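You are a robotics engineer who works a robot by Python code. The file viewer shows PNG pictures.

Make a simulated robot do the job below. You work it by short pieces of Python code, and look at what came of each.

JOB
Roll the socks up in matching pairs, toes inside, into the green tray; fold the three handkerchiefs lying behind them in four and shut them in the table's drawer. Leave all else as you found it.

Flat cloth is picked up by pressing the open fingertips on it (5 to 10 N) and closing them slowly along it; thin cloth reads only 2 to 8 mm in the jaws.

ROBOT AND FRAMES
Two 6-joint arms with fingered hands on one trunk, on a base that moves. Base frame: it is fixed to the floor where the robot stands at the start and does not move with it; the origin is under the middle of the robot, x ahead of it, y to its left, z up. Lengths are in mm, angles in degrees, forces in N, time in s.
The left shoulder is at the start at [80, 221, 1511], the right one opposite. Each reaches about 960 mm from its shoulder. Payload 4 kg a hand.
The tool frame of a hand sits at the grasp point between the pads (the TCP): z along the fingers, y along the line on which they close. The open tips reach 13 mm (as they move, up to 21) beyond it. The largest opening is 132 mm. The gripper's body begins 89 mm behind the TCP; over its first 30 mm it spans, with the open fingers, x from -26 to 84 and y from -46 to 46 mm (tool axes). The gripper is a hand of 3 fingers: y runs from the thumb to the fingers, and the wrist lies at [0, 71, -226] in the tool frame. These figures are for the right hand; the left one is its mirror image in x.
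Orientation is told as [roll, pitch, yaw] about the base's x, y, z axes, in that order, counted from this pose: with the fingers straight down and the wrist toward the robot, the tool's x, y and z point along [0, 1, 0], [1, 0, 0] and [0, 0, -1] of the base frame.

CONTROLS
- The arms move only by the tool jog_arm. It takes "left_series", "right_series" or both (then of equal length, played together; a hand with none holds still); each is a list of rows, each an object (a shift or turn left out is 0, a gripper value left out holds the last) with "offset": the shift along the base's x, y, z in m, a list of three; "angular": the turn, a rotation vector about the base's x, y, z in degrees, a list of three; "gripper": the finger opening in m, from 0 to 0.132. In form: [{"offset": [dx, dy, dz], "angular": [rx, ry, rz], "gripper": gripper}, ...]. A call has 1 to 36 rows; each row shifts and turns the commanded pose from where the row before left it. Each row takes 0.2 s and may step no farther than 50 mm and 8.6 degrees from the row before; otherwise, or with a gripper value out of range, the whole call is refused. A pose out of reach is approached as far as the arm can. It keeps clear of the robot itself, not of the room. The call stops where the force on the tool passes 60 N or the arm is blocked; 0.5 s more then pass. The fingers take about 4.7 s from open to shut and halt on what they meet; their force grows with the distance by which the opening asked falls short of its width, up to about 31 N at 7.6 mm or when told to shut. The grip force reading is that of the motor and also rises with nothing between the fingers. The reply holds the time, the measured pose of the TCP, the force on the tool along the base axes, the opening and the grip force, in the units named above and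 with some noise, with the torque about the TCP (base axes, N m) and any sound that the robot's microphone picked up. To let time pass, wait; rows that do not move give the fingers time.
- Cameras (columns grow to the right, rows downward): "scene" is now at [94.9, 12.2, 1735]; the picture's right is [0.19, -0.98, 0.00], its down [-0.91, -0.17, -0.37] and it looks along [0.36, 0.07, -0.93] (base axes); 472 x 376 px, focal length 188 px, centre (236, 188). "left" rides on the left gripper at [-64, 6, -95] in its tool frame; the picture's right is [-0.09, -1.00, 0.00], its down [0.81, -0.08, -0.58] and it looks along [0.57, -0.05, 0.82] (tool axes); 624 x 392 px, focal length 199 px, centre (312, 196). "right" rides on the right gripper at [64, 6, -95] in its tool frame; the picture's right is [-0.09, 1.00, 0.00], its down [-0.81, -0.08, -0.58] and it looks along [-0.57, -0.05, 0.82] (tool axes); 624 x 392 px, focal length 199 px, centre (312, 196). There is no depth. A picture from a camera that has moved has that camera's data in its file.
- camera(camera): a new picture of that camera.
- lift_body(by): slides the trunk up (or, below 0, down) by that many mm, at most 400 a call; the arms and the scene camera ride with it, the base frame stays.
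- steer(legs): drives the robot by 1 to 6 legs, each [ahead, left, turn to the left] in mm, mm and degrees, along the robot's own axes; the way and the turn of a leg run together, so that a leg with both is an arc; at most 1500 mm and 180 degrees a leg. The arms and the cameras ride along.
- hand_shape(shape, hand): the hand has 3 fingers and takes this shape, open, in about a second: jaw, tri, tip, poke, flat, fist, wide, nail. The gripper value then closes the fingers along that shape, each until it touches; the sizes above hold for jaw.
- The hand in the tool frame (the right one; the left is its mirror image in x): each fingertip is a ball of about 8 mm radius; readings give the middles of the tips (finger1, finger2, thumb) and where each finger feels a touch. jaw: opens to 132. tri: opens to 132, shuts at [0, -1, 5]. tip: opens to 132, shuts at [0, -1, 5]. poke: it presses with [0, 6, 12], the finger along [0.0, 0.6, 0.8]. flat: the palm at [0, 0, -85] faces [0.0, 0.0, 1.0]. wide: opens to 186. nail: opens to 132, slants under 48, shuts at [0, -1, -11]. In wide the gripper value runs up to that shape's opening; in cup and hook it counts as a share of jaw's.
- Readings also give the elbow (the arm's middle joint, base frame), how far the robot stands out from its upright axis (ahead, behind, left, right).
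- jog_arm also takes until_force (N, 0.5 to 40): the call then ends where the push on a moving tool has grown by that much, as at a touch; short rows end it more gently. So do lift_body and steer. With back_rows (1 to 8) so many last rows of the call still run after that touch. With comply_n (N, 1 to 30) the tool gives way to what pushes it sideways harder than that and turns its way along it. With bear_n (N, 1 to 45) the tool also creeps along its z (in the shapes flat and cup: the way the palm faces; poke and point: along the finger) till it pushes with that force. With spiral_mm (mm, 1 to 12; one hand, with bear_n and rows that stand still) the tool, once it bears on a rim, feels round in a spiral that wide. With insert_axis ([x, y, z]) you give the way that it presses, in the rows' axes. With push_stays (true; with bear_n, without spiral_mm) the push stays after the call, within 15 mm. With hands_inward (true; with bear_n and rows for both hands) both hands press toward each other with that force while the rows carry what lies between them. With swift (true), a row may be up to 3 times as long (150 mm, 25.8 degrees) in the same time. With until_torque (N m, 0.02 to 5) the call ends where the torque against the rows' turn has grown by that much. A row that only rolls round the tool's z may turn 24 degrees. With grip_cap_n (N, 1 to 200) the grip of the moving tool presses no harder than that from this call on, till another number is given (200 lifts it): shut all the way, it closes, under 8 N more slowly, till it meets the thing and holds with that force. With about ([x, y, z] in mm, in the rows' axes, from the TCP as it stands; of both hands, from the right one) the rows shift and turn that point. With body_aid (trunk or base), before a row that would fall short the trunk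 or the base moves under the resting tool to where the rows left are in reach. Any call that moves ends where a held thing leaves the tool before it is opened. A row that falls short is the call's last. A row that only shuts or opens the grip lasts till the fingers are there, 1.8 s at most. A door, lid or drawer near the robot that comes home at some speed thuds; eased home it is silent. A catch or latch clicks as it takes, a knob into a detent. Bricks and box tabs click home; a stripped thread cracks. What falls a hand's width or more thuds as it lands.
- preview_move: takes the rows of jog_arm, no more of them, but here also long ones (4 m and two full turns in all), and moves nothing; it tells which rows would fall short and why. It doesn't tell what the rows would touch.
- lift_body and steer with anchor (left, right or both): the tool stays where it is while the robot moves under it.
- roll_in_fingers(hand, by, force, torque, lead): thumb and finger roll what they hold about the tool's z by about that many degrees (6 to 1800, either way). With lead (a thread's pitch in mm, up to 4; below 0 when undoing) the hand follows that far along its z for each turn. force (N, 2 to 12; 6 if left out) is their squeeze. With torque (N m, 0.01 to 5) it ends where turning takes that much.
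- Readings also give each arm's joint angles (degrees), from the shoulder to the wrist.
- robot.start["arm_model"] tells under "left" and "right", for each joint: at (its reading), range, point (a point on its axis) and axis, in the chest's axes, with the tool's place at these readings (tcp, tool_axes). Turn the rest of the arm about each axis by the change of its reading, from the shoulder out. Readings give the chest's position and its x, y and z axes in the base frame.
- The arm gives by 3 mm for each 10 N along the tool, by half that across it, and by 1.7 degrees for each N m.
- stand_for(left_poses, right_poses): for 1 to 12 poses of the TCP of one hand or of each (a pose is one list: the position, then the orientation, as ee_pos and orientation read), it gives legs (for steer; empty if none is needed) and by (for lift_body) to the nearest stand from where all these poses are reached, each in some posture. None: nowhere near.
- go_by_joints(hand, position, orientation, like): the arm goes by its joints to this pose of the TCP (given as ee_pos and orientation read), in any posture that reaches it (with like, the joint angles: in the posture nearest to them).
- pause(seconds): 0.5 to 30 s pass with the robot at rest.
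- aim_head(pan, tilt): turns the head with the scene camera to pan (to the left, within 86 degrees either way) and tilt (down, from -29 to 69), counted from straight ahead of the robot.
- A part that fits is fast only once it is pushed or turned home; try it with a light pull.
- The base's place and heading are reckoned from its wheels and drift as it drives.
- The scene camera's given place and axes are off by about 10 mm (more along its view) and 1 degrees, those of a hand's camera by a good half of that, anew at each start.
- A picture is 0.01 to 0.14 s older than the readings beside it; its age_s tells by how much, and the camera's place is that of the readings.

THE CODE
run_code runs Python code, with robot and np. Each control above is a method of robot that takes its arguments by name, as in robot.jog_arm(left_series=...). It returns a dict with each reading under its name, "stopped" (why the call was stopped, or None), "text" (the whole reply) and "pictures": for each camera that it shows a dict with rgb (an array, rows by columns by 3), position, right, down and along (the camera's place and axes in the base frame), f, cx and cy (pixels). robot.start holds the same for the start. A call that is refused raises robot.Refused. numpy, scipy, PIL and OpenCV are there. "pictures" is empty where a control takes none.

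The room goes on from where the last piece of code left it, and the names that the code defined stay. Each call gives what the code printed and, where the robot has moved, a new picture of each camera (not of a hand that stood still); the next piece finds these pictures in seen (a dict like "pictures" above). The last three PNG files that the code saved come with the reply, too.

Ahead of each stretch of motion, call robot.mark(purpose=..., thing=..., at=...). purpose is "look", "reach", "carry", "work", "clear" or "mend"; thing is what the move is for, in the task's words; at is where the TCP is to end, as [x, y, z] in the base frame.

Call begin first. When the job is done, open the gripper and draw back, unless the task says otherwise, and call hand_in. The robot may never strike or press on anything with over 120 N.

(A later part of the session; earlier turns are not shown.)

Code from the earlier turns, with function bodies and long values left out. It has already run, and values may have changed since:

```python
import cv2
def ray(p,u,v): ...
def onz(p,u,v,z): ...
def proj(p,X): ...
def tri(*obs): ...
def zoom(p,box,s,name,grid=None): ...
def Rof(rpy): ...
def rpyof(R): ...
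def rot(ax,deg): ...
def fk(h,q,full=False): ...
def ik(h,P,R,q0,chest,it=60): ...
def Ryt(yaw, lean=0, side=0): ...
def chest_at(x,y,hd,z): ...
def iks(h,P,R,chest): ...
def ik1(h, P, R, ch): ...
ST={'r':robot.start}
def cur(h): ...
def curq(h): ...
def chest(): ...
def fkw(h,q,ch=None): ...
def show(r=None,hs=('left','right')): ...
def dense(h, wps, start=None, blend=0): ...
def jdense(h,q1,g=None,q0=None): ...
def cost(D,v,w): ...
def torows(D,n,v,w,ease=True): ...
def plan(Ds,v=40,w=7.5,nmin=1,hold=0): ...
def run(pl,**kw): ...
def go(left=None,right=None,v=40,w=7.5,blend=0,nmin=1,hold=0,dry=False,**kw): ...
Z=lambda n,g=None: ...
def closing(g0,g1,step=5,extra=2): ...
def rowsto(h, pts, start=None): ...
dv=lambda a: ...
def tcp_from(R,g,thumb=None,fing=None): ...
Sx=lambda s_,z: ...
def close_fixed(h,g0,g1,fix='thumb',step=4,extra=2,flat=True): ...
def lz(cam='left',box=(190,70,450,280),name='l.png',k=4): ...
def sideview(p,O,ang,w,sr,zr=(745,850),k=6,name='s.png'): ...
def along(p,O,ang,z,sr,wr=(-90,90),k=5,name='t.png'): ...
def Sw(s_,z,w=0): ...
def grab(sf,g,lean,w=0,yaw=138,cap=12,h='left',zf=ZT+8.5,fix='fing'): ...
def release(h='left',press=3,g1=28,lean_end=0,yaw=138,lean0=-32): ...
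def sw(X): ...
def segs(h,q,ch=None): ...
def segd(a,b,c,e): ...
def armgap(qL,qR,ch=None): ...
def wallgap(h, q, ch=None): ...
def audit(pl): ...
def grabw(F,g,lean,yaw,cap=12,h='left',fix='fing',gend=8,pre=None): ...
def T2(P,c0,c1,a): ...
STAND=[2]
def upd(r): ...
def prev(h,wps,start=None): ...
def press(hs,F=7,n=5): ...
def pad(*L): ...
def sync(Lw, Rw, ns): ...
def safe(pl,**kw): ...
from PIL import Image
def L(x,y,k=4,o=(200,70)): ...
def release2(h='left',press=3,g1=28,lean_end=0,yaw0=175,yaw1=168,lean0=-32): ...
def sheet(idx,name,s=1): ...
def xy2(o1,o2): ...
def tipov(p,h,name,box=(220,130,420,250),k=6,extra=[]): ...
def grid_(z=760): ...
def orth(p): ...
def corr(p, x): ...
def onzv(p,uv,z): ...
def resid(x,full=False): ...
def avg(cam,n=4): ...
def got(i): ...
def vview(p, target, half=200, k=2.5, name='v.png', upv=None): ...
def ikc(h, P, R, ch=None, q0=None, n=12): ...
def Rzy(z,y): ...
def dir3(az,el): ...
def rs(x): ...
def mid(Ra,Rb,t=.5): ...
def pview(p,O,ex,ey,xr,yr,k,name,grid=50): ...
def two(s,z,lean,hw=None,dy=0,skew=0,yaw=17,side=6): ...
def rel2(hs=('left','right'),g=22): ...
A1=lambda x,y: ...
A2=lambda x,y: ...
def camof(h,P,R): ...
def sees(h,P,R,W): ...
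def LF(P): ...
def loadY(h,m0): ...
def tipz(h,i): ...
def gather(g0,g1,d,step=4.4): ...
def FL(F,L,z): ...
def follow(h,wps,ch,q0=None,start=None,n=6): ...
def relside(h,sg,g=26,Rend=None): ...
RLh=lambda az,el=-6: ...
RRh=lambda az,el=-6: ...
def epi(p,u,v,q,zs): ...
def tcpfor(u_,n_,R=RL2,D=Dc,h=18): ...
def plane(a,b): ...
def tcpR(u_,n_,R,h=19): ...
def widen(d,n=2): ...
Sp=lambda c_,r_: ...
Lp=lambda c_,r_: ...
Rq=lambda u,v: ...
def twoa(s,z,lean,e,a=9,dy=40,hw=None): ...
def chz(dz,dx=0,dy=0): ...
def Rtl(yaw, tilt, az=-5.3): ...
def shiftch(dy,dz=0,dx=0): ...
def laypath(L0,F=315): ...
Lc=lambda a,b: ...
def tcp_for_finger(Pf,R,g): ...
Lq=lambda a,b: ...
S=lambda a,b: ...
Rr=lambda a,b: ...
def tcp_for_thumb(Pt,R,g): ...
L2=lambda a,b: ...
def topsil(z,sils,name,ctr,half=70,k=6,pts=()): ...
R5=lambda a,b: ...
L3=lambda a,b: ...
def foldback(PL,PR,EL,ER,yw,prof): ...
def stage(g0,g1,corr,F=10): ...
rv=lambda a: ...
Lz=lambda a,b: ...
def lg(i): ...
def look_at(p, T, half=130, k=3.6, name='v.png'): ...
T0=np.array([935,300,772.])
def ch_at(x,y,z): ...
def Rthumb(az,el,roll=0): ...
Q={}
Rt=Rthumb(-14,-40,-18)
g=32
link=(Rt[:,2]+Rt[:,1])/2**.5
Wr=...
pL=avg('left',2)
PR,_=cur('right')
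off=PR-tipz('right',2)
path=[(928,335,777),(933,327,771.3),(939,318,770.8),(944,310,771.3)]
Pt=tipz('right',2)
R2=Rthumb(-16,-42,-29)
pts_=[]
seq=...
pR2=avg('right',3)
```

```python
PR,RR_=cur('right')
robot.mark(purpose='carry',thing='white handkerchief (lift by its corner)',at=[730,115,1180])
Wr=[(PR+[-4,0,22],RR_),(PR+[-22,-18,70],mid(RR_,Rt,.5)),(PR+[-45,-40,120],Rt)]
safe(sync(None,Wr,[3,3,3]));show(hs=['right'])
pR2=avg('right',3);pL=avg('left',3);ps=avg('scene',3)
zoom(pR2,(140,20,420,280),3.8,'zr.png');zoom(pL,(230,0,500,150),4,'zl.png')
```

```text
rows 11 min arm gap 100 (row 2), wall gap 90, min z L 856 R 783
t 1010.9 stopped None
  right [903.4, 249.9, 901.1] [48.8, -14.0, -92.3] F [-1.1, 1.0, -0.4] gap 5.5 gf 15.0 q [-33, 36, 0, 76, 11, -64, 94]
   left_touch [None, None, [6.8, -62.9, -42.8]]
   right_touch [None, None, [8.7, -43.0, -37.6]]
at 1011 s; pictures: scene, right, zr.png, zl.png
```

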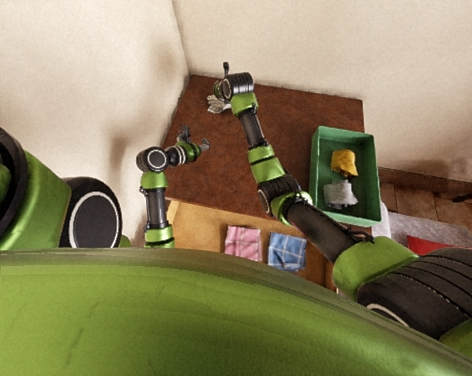

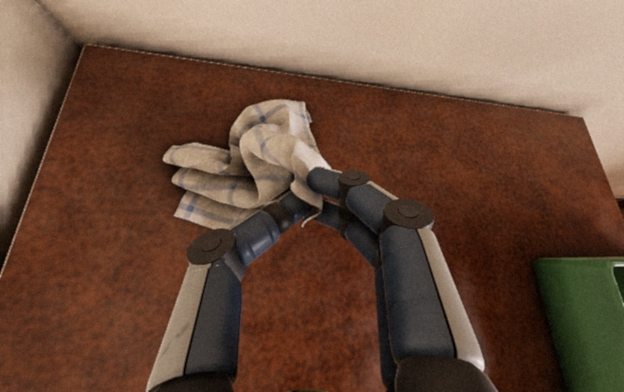

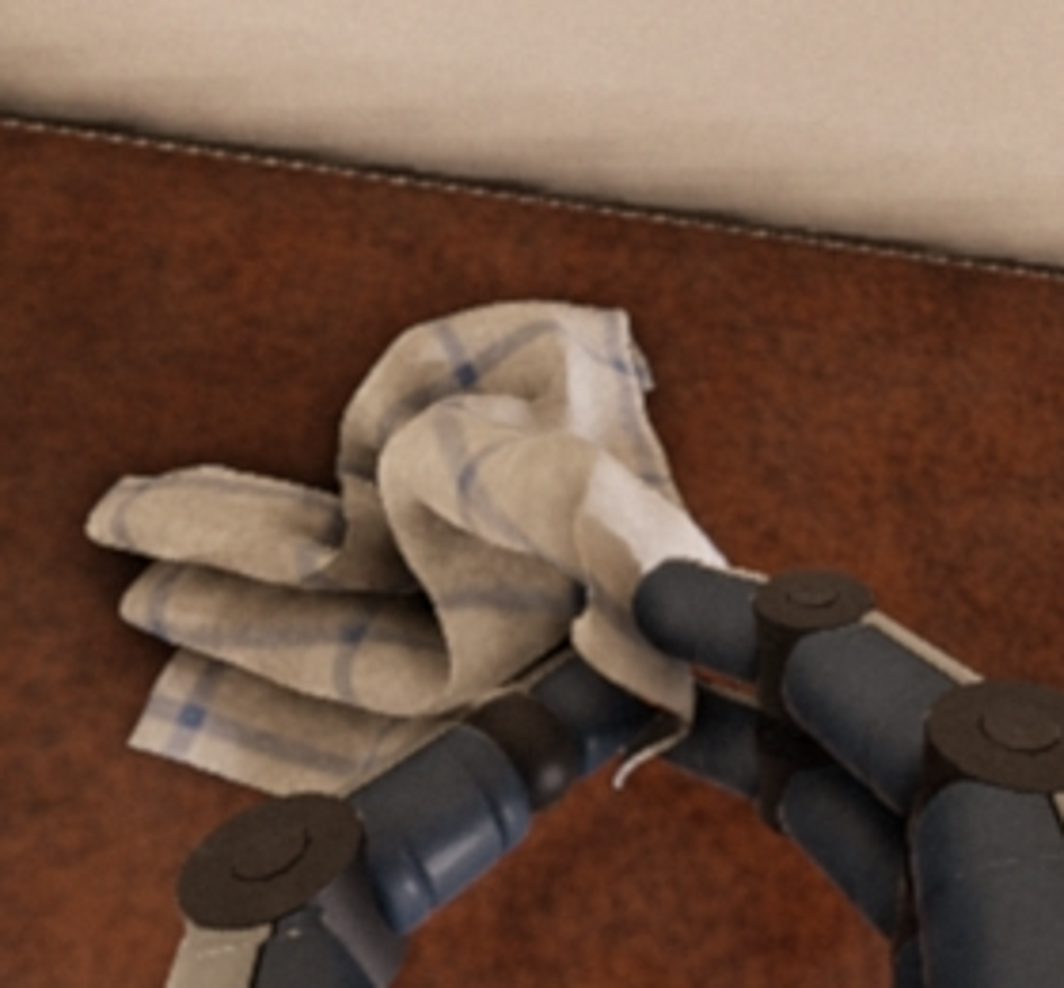

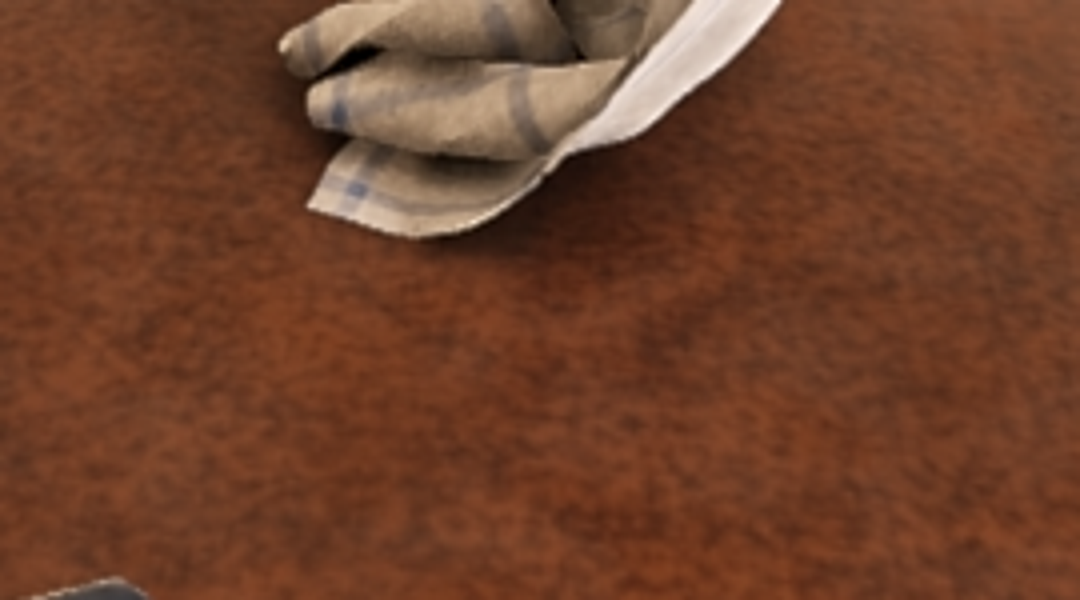

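```python
upd(robot.lift_body(by=120));show()
pR2=avg('right',3);pL=avg('left',3);ps=avg('scene',3)
zoom(pR2,(170,70,400,260),4.5,'zr.png');zoom(pL,(230,0,500,150),4,'zl.png');zoom(ps,(185,50,285,140),9,'zs.png')
```

```text
t 1013.1 stopped None
  left [680.6, 379.7, 975.2] [-55.0, -4.3, 86.9] F [2.7, 1.8, 0.0] gap 42.7 gf 0.0 q [17, -18, 0, 134, 49, -78, 59]
  right [903.3, 250.4, 1020.6] [48.7, -13.5, -92.2] F [-1.1, 0.7, 0.0] gap 5.5 gf 14.9 q [-32, 36, 0, 76, 11, -64, 94]
   left_touch [None, None, [6.8, -62.9, -42.8]]
   right_touch [None, None, [8.7, -43.0, -37.6]]
at 1014 s; pictures: scene, right, left, zr.png, zl.png, zs.png
```

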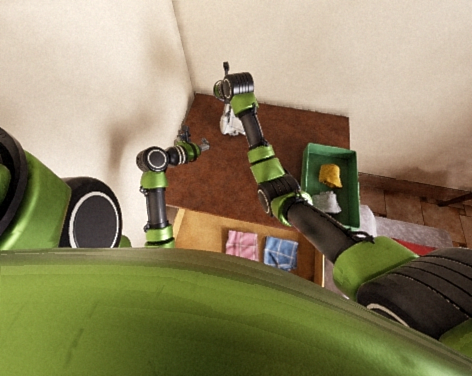

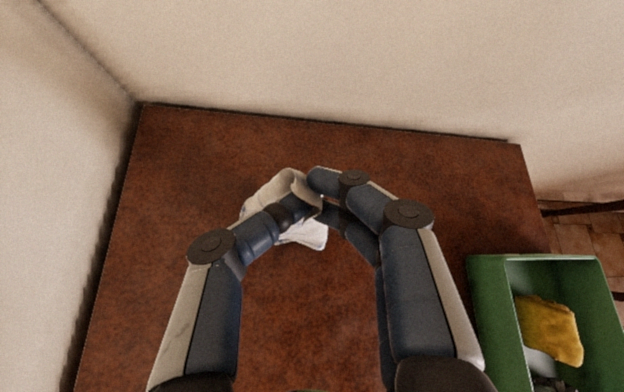

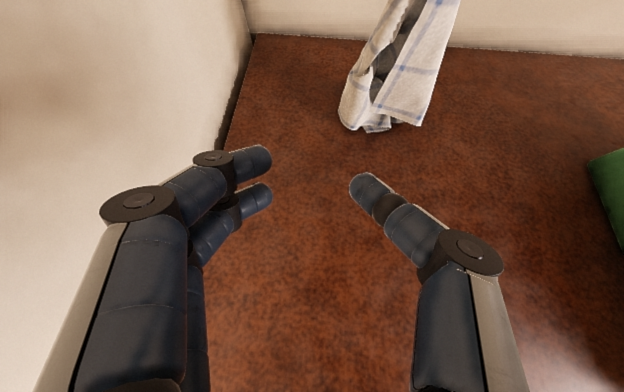

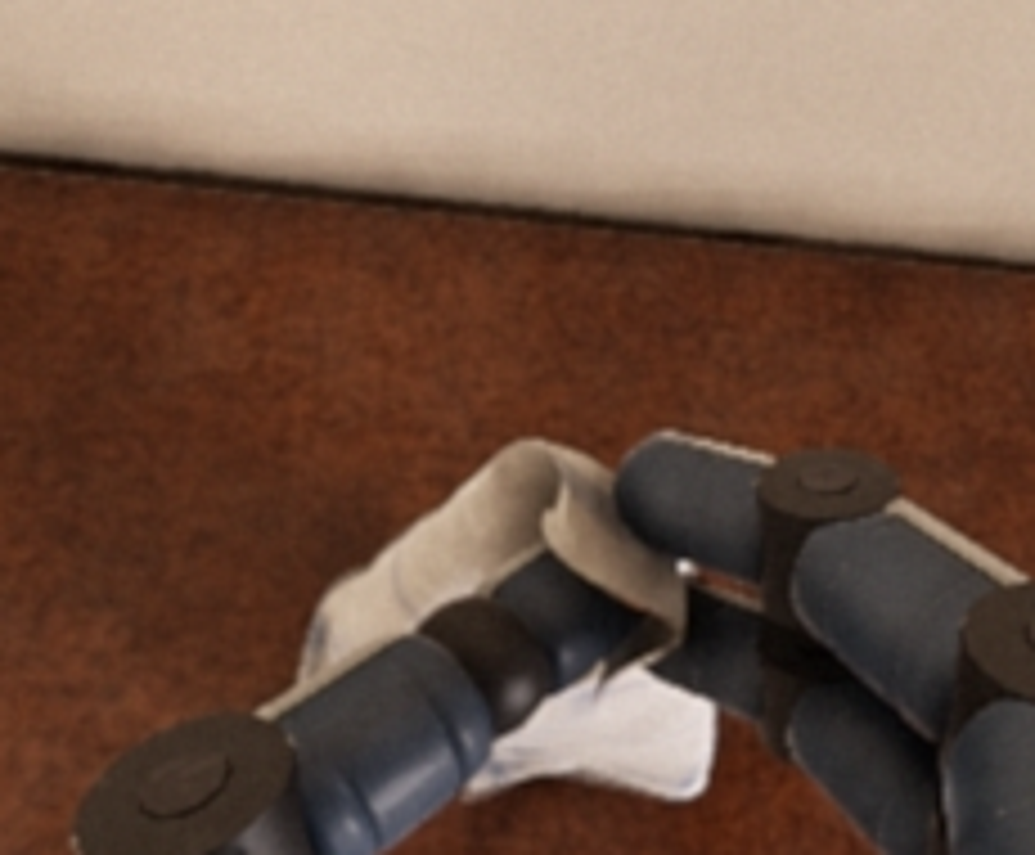

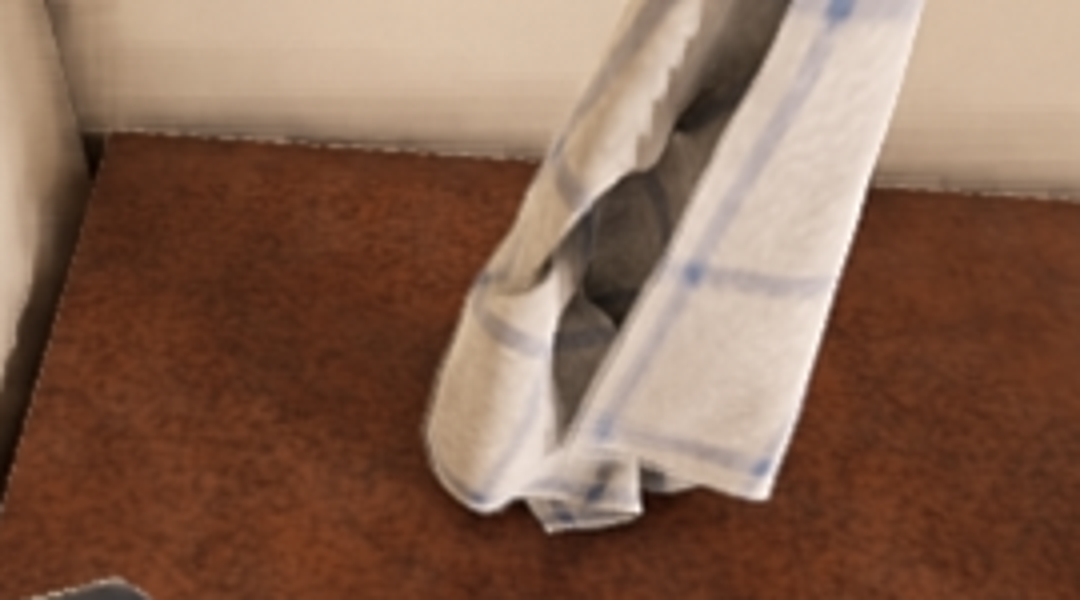

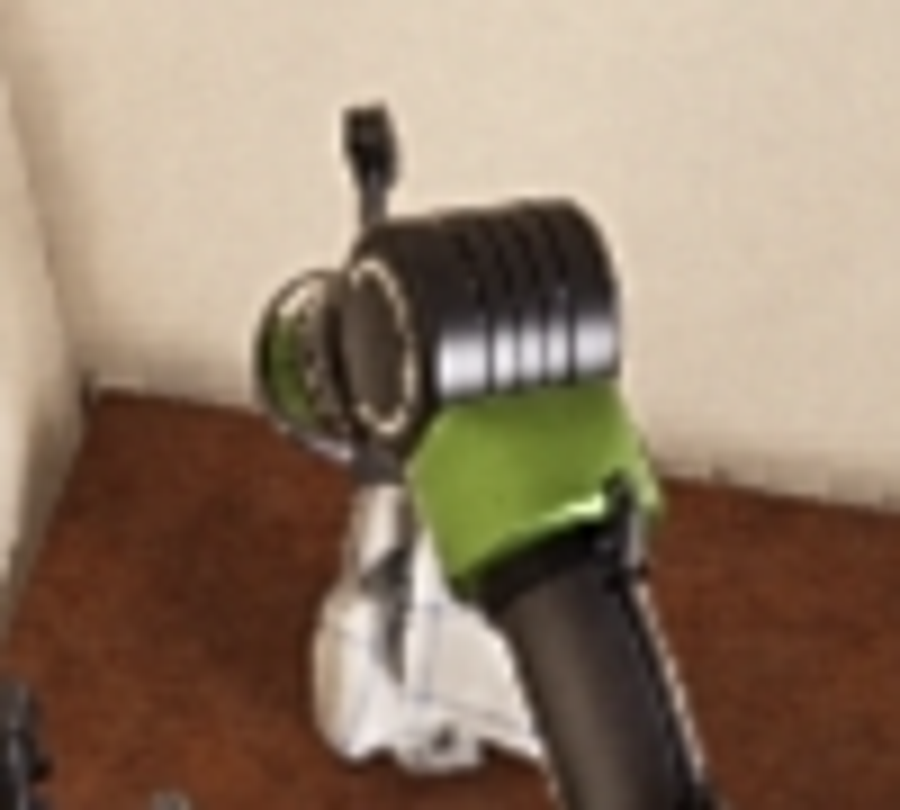

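```python
pL=avg('left',3);ps=avg('scene',4)
f=vview(pL,(885,255,860),(110,130),3.5,'v.png');zoom(ps,(210,95,260,145),16,'zs.png')
im=np.array(Image.open('zs.png'))
Lz=lambda a,b:(pL,230+a/4,b/4)
for (a,b),col in [((600,430),(255,0,0)),((692,272),(0,255,0)),((762,468),(0,0,255)),((550,532),(255,0,255))]:
    o,d=ray(*Lz(a,b))
    for t in range(280,460,20):
        X=o+d*t;uv=proj(ps,X);c=(int((uv[0]-210)*16),int((uv[1]-95)*16));cv2.circle(im,c,2,col,-1);cv2.putText(im,str(int(X[2])),(c[0]-8,c[1]-5),0,.35,col,1)
Image.fromarray(im).save('zs.png')
```

```text
at 1015 s; pictures: v.png, zs.png
```

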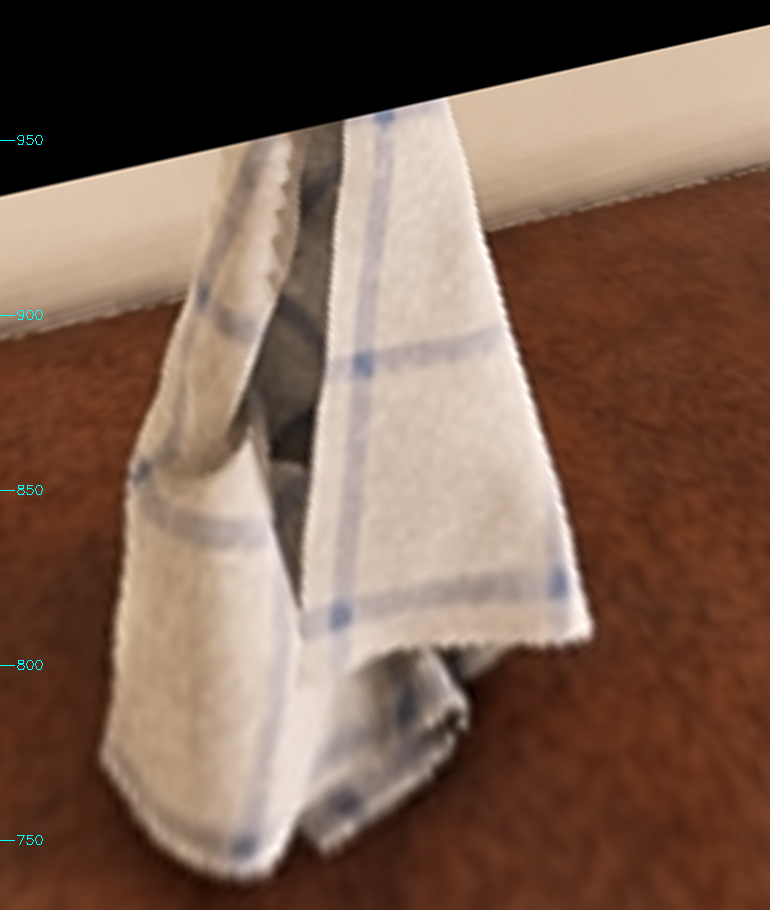

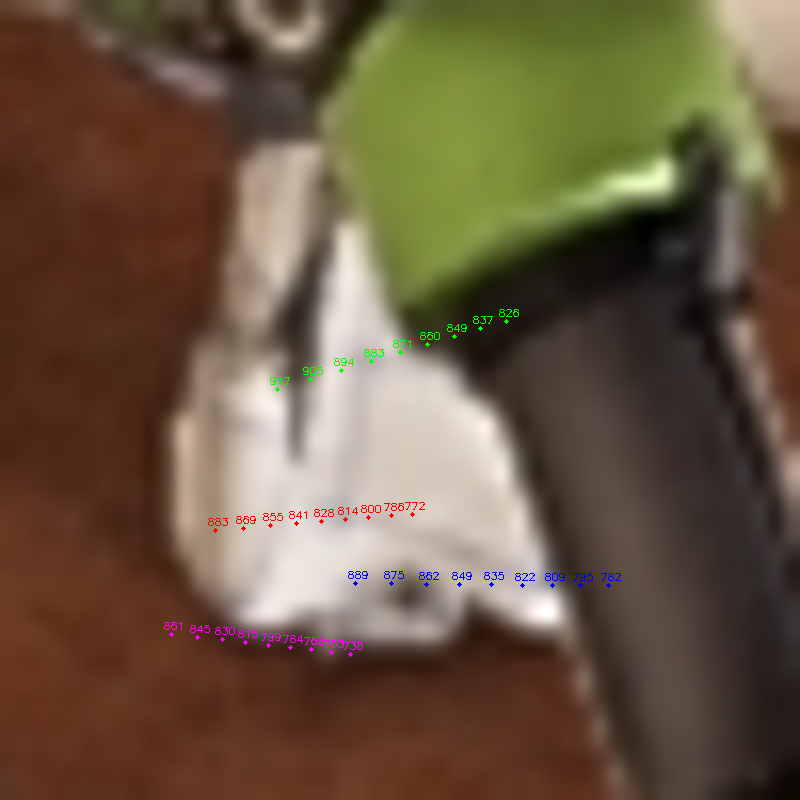

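```python
robot.mark(purpose='carry',thing='white handkerchief to the free part of the table',at=[650,140,1150])
upd(robot.lift_body(by=112))
hd=ST['r']['robot x, y, heading'][2];D=np.array([-20,207,0])-np.array(ST['r']['robot x, y, heading'][:2]+[0])
upd(robot.steer(legs=[[float(D@dv(hd)),float(D@dv(hd+90)),0]]));STAND[0]+=1
PR,RR_=cur('right');PL,RL_=cur('left');print(PR,PL,chest()[0])
Wr=[(np.array([665,150,1150.]),RR_,None)]
Wl=[(np.array([520,345,985.]),RLh(-25,-14),50)]
print(follow('right',[w[:2] for w in Wr],chest()),follow('left',[w[:2] for w in Wl],chest()))
safe(plan({'left':dense('left',Wl),'right':dense('right',Wr)},v=20));show()
upd(robot.pause(seconds=1.5))
pL=avg('left',2);ps=avg('scene',2);pR=avg('right',2)
f=vview(pL,(660,150,920),(120,140),3.3,'v.png');zoom(ps,(215,85,305,175),10,'zs.png')
```

```text
[ 735.4  260.1 1133.2] [ 512.5  389.6 1087.5] [ -13.1  205.3 1478.2]
[([-24, 22, 0, 103, 17, -78, 90], True, 37)] [([24, -15, 0, 101, 76, -83, 3], True, 18)]
rows 8 min arm gap 133 (row 0), wall gap 53, min z L 985 R 1134
t 1021.5 stopped None
  left [519.6, 344.3, 985.6] [-75.9, -5.8, 63.7] F [3.9, 1.1, 0.6] gap 48.6 gf 0.0 q [24, -15, 0, 102, 76, -83, 3]
  right [663.9, 150.3, 1150.9] [48.7, -13.5, -92.2] F [-1.0, 0.4, 0.1] gap 5.5 gf 14.6 q [-24, 22, 0, 104, 16, -78, 90]
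   left_touch [None, None, [6.8, -62.9, -42.8]]
   right_touch [None, None, [8.7, -43.0, -37.6]]
at 1024 s; pictures: scene, right, left, v.png, zs.png
```

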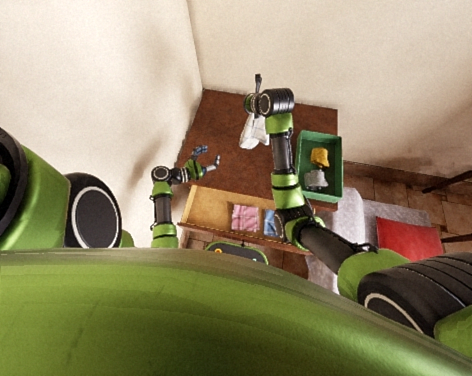

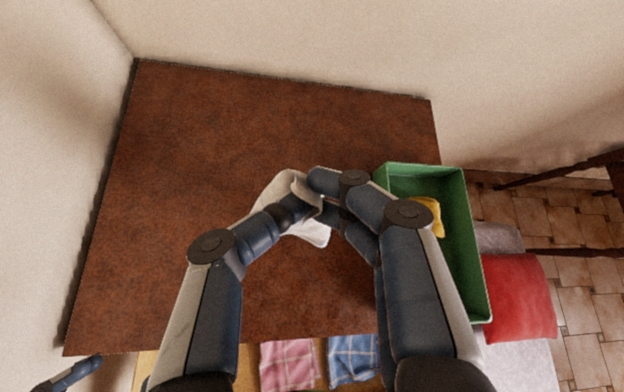

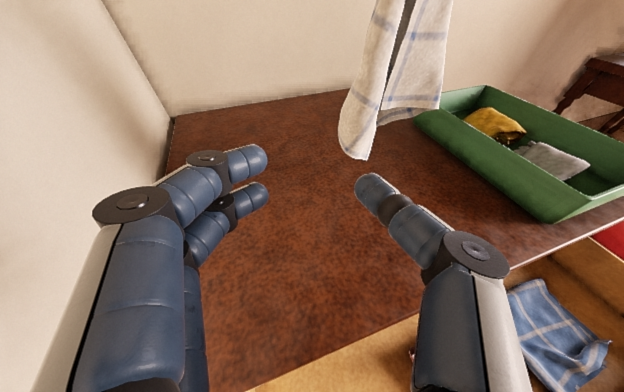

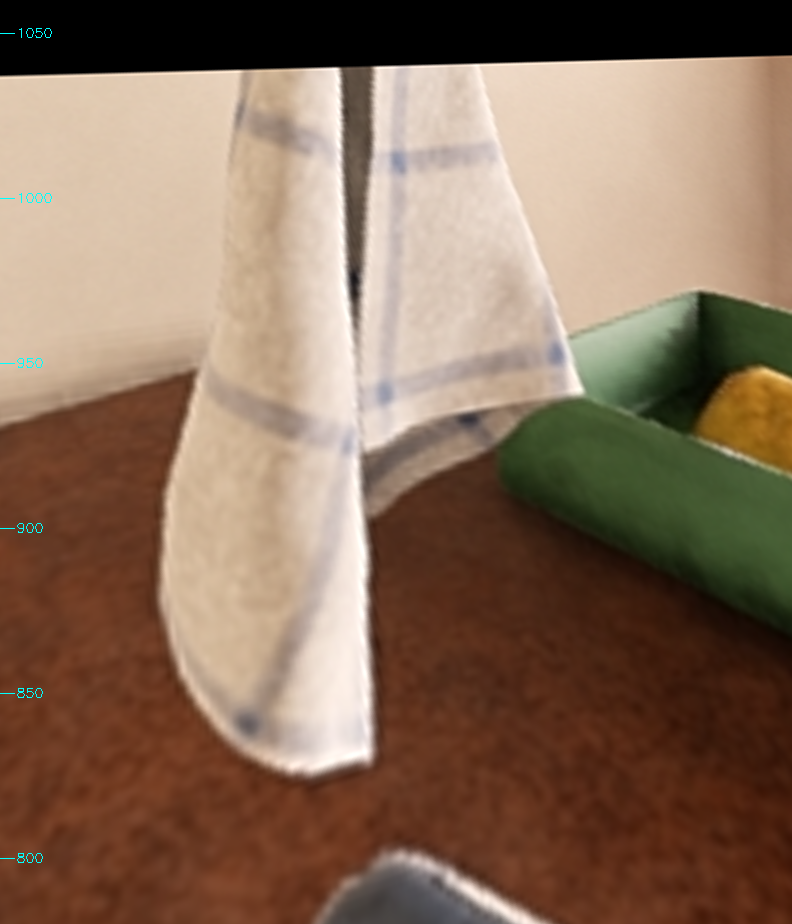

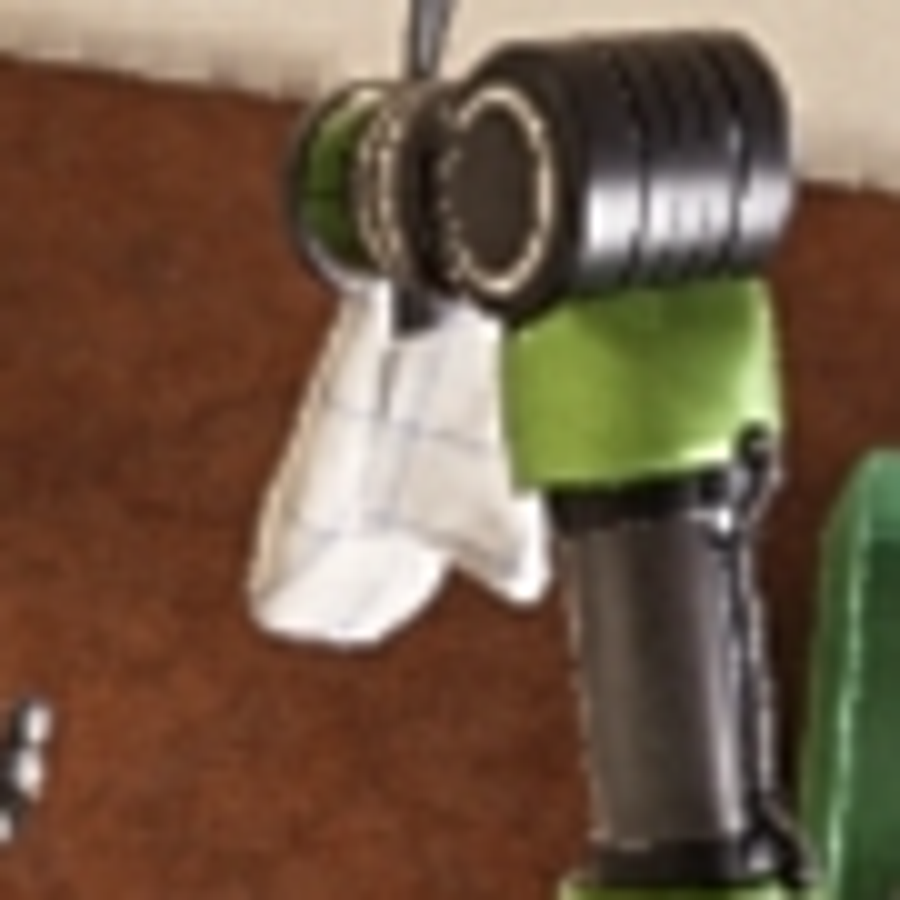

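```python
pL=avg('left',5);ps=avg('scene',10);pR=avg('right',5)
f=vview(pL,(660,150,920),(120,140),3.3,'v.png')
im=np.array(zoom(ps,(235,108,275,153),21,'zs.png')).astype(float)
im=np.clip((im-120)*1.9,0,255).astype(np.uint8)
for (a,b),col in [((385,392),(255,0,0)),((400,162),(0,160,0)),((350,442),(0,0,255)),((248,722),(255,0,255)),((555,352),(255,128,0)),((372,765),(0,160,160))]:
    o,d=ray(*f(a,b))
    for t in range(240,400,15):
        X=o+d*t;uv=proj(ps,X);c=(int((uv[0]-235)*21),int((uv[1]-108)*21));cv2.circle(im,c,2,col,-1)
        if t%30==0: cv2.putText(im,str(t),(c[0]-8,c[1]-5),0,.35,col,1)
Image.fromarray(im).save('zs.png');zoom(pR,(230,150,350,270),8,'zr.png')
```

```text
at 1024 s; pictures: v.png, zs.png, zr.png
```

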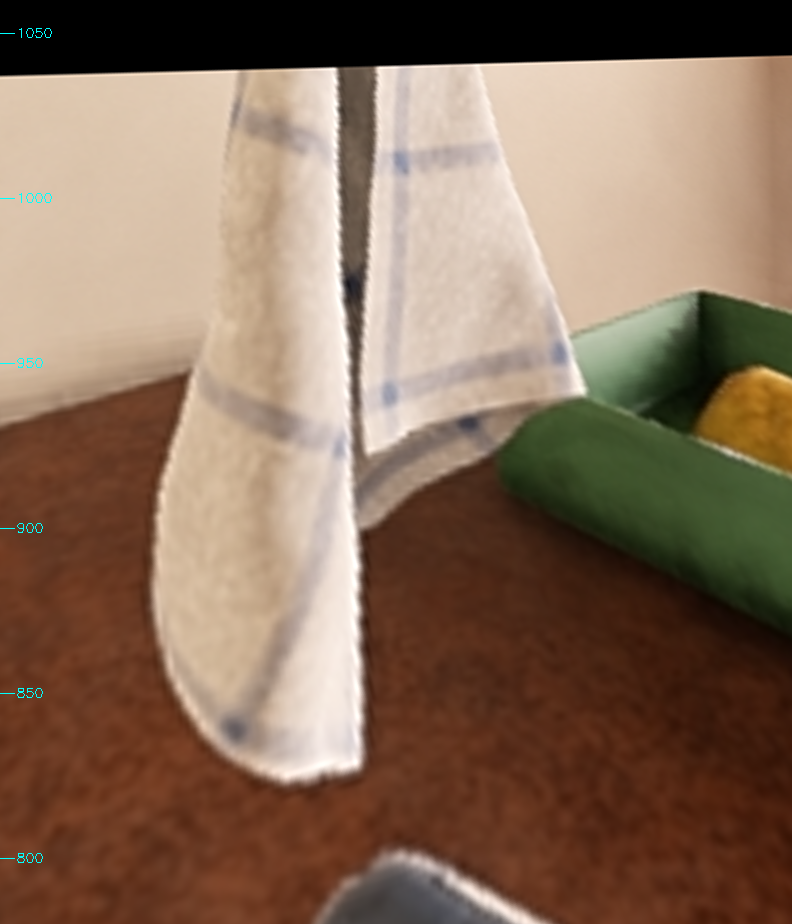

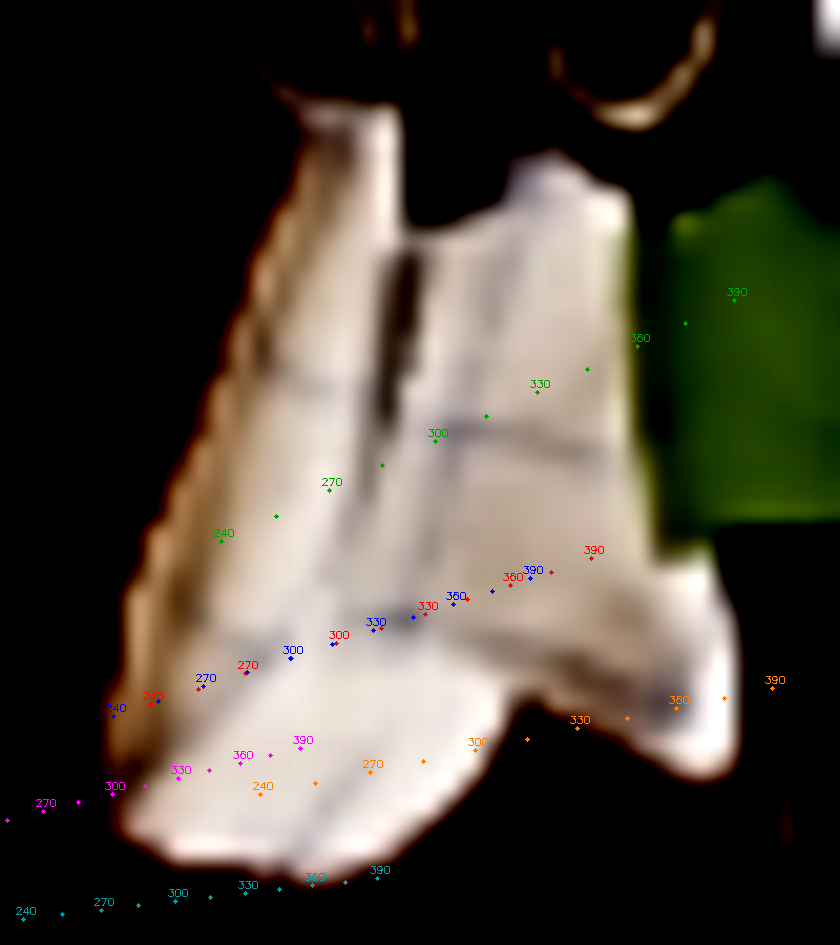

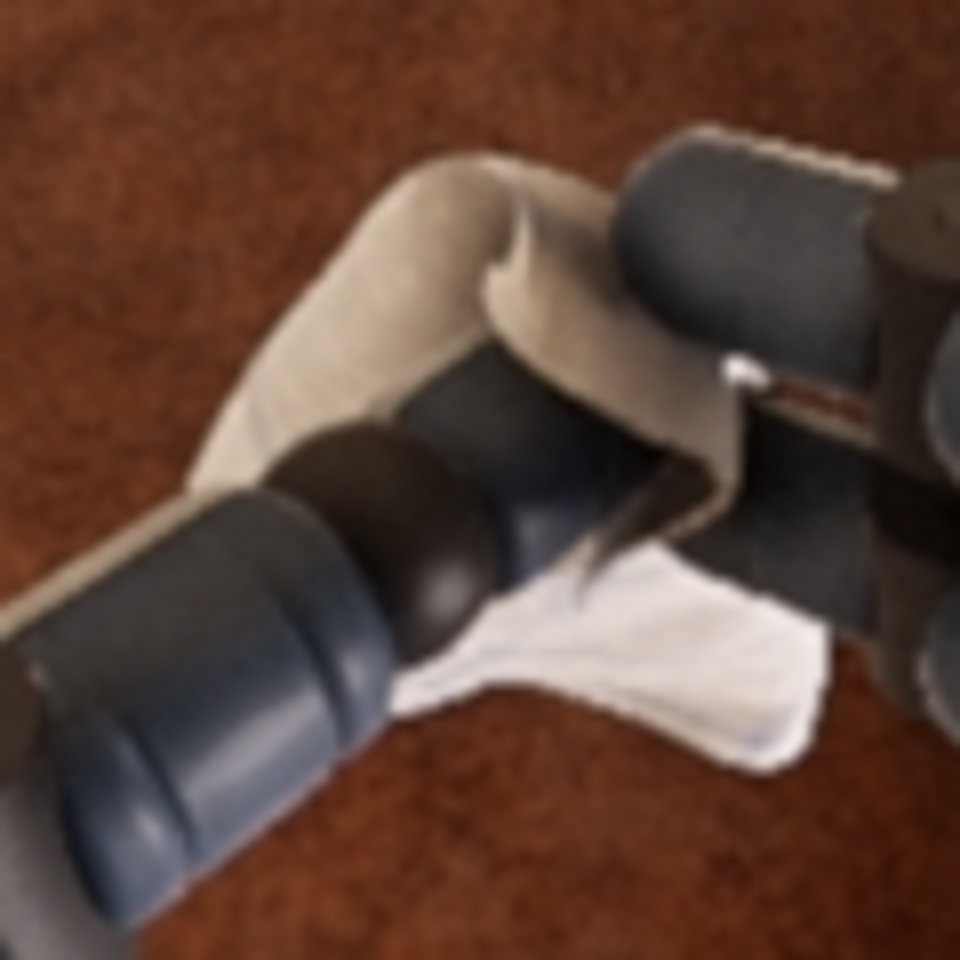

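```python
S=lambda a,b:(ps,235+a/21,108+b/21)
for nme,obs in [('B dot',(f(389,394),S(400,622))),('B dot2',(f(401,162),S(452,432))),('flap right dot',(f(559,352),S(672,705))),('flute dot',(f(341,446),S(272,655))),('flute bottom dot',(f(235,728),S(125,815))),('flute silh bottom',(f(362,768),S(305,875)))]:
    X,er=tri(*obs);Q[nme]=X;print(nme,X.round(1),np.round(er,1))
o,d=ray(*f(367,455));print([(t,(o+d*t).round().tolist()) for t in (310,320,330)])
o,d=ray(*f(468,423));print([(t,(o+d*t).round().tolist()) for t in (340,360,380,400)])
for z in (830,850,870,900): print(z,onz(*S(505,690),z).round(),onz(*S(450,800),z).round(),onz(*S(380,865),z).round())
```

```text
B dot [655.9 158.3 944.6] [0.7 0.7]
B dot2 [ 654.9  153.6 1012.1] [0.2 0.2]
flap right dot [638.9  94.7 944.3] [1. 1.]
flute dot [646.1 187.2 942. ] [0.3 0.3]
flute bottom dot [644.8 220.2 882.6] [3.6 3.6]
flute silh bottom [652.8 172.7 844.7] [0.7 0.7]
[(310, [649.0, 174.0, 934.0]), (320, [655.0, 168.0, 930.0]), (330, [661.0, 161.0, 926.0])]
[(340, [647.0, 132.0, 930.0]), (360, [658.0, 117.0, 922.0]), (380, [670.0, 103.0, 914.0]), (400, [681.0, 89.0, 906.0])]
830 [727. 124. 830.] [691. 136. 830.] [669. 153. 830.]
850 [712. 125. 850.] [676. 138. 850.] [655. 154. 850.]
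870 [697. 127. 870.] [662. 139. 870.] [641. 155. 870.]
900 [674. 130. 900.] [641. 141. 900.] [620. 157. 900.]
at 1024 s; pictures: none, as the robot has not moved
```

```python
Rg=RLh(-48,-12);g=66
def tcp_f(Pf,R,g): return np.array(Pf,float)-R@np.array([0,8+g/2,5])
zf=954
Wl=[(tcp_f([618,196,zf],Rg,g),Rg,g)]
print(Wl[0][0],follow('left',[w[:2] for w in Wl]+[(tcp_f([675,150,zf],Rg,g),Rg)],chest()))
robot.mark(purpose='reach',thing='white handkerchief (second corner)',at=[660,150,950])
safe(plan({'left':dense('left',Wl)},v=26));show(hs=['left']);print([tipz('left',i) for i in range(3)])
pL2=avg('left',2)
tipov(pL2,'left','zl.png',(150,10,460,270),3.6,extra=[Q['B dot'],Q['flute dot'],Q['flap right dot']])
```

```text
[583.83494199 172.99186943 950.93818047] [([2, 6, 0, 73, 78, -82, -7], True, 33), ([-3, 17, 0, 58, 80, -77, -9], True, 34)]
rows 9 min arm gap 127 (row 8), wall gap 60, min z L 951 R 1151
t 1026.5 stopped None
  left [583.2, 172.5, 950.5] [-78.2, -5.7, 40.9] F [4.0, 0.3, 0.0] gap 65.6 gf 0.1 q [2, 5, 0, 74, 78, -82, -7]
   left_touch [None, None, [6.8, -62.9, -42.8]]
   right_touch [None, None, [8.7, -43.0, -37.6]]
[array([617.7, 193.6, 965.3]), array([616.3, 198. , 941.7]), array([554.4, 142. , 945.8])]
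at 1026 s; pictures: scene, left, zl.png
```

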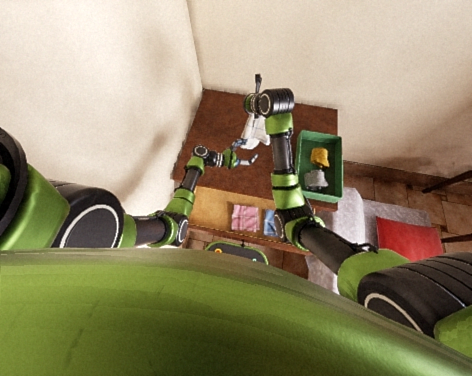

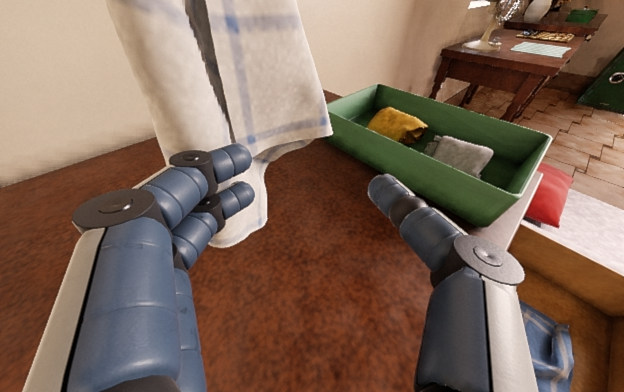

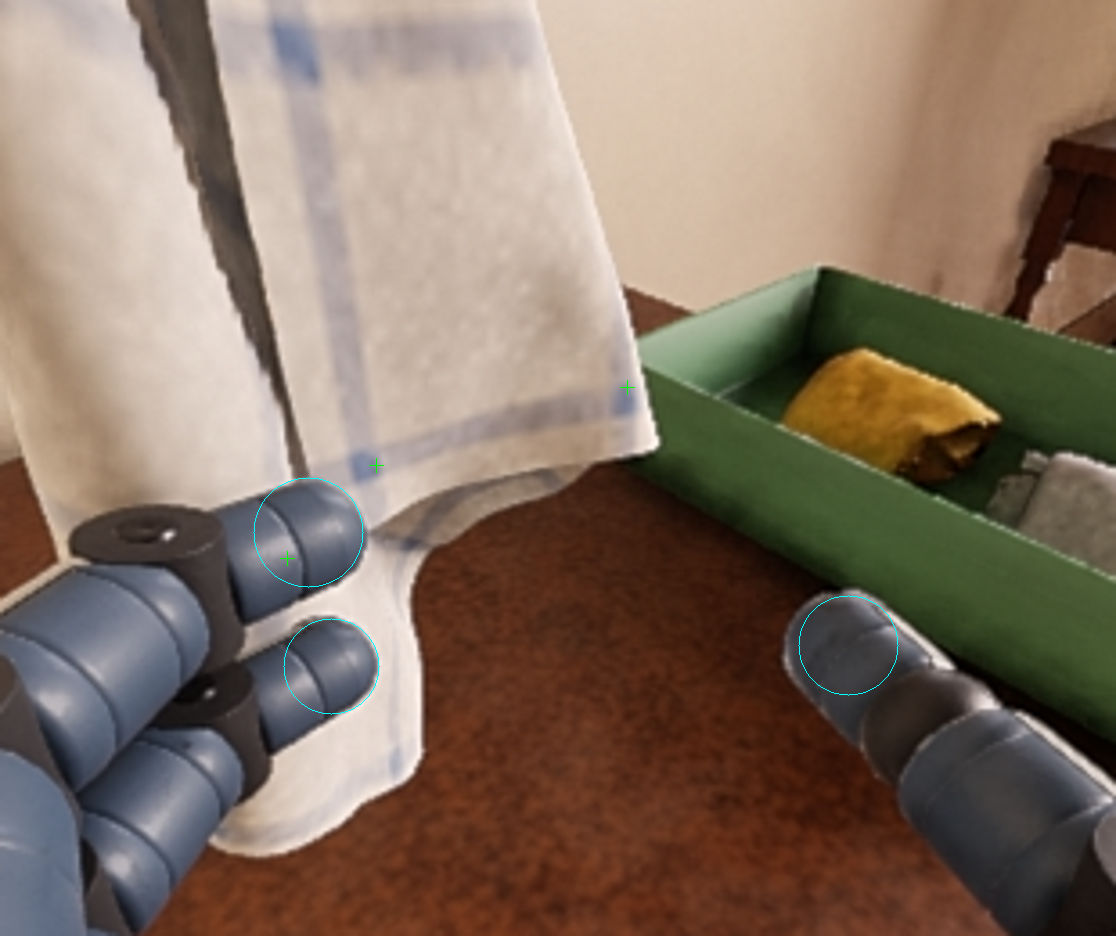

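```python
Wl=[(tcp_f(p,Rg,g),Rg,g) for p in ([640,191,zf],[660,187,zf],[676,184,zf])]
safe(sync(Wl,None,[2,2,2]));show(hs=['left']);print([tipz('left',i) for i in range(3)])
pL3=avg('left',2);ps=avg('scene',4)
tipov(pL3,'left','zl.png',(150,10,460,270),3.6,extra=[Q['B dot'],Q['flap right dot']]);zoom(ps,(225,108,280,163),16,'zs.png')
```

```text
rows 8 min arm gap 96 (row 7), wall gap 156, min z L 951 R 1151
t 1028.5 stopped None
  left [641.9, 160.8, 950.8] [-78.1, -5.7, 40.9] F [3.8, 0.0, 0.1] gap 65.6 gf 0.1 q [1, 16, 0, 60, 79, -80, -10]
   left_touch [None, None, [6.8, -62.9, -42.8]]
   right_touch [None, None, [8.7, -43.0, -37.6]]
[array([676.4, 181.8, 965.6]), array([675. , 186.3, 942. ]), array([613.1, 130.3, 946.1])]
at 1029 s; pictures: scene, left, zl.png, zs.png
```

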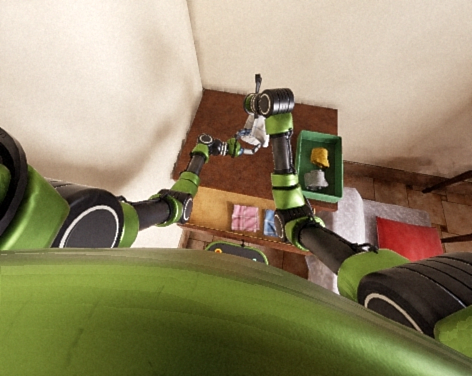

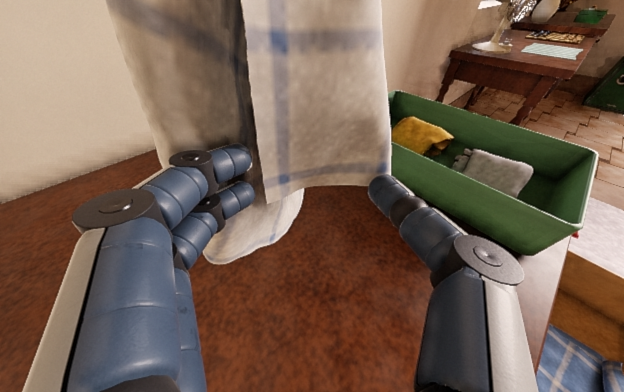

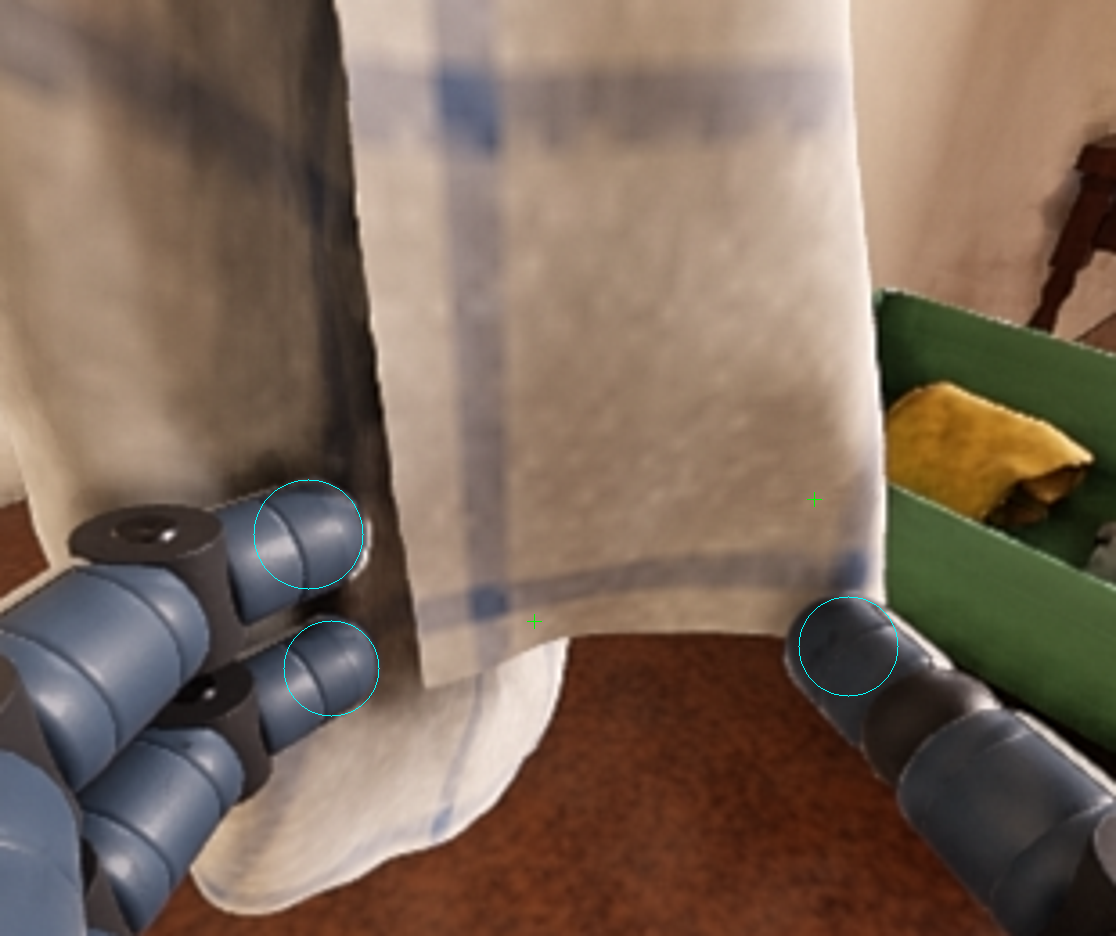

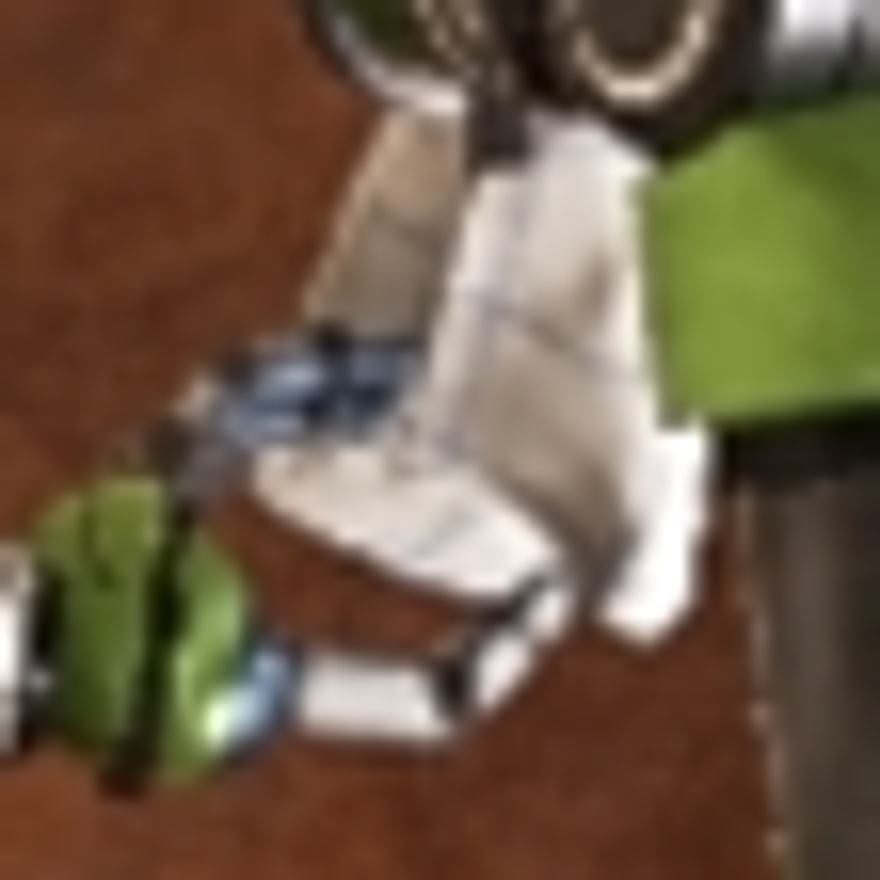

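```python
L3=lambda a,b:(pL3,150+a/3.6,10+b/3.6)
P,R=cur('left')
for nme,(a,b),z in [('tip',(425,688),931),('dot',(490,600),944.5),('dot2',(470,105),1012),('mid',(670,570),946),('right dot',(850,570),944),('edge',(395,490),960)]:
    X=onz(*L3(a,b),z);print(nme,X.round(),(R.T@(X-P)).round())
print(ST['r']['left_fingertips'])
S=lambda a,b:(ps,225+a/16,108+b/16)
print(tri(L3(490,600),S(450,450)),tri(L3(470,105),S(490,312)))
```

```text
tip [669. 174. 931.] [20. 27. 12.]
dot [666. 159. 944.] [ 4. 16. 18.]
dot2 [ 666.  152. 1012.] [-63.  19.  10.]
mid [646. 134. 946.] [ -2. -15.  23.]
right dot [623. 110. 944.] [ -3. -48.  26.]
edge [684. 162. 960.] [-11.  33.  25.]
[[-11.9, 41.1, 4.3], [12.1, 40.6, 5.0], [-0.3, -42.0, 4.2]]
(array([660.5039292 , 163.50543641, 950.41810653]), [0.22167068123083805, 0.22167068123093703]) (array([ 659.93198898,  157.9128776 , 1013.38782516]), [0.05904880564254797, 0.05904880564238176])
at 1029 s; pictures: none, as the robot has not moved
```

```python
Rg2=RLh(-54,-12)
Wl=[(tcp_f([688,177,zf+1],Rg,g),Rg,g),(tcp_f([686,166,zf+1],mid(Rg,Rg2,.6),g),mid(Rg,Rg2,.6),g),(tcp_f([677,154,zf+1],Rg2,g),Rg2,g)]
print(follow('left',[w[:2] for w in Wl],chest()))
safe(sync(Wl,None,[2,2,2]));show(hs=['left']);print([tipz('left',i) for i in range(3)])
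pL3=avg('left',2);ps=avg('scene',4)
tipov(pL3,'left','zl.png',(150,10,460,270),3.6);zoom(ps,(225,108,280,163),16,'zs.png')
```

```text
[([0, 19, 0, 56, 79, -80, -11], True, 35), ([0, 21, 0, 53, 79, -83, -12], True, 32), ([-1, 21, 0, 52, 78, -84, -13], True, 31)]
rows 8 min arm gap 85 (row 7), wall gap 158, min z L 951 R 1151
t 1031.2 stopped None
  left [641.2, 135.0, 952.0] [-77.8, -5.7, 34.6] F [4.3, -0.4, 0.3] gap 65.6 gf 0.0 q [-1, 20, 0, 54, 78, -84, -12]
   left_touch [None, None, [6.8, -62.9, -42.8]]
   right_touch [None, None, [8.7, -43.0, -37.6]]
[array([677.8, 152.1, 966.8]), array([676.8, 156.7, 943.2]), array([609.2, 107.9, 947.2])]
at 1032 s; pictures: scene, left, zl.png, zs.png
```

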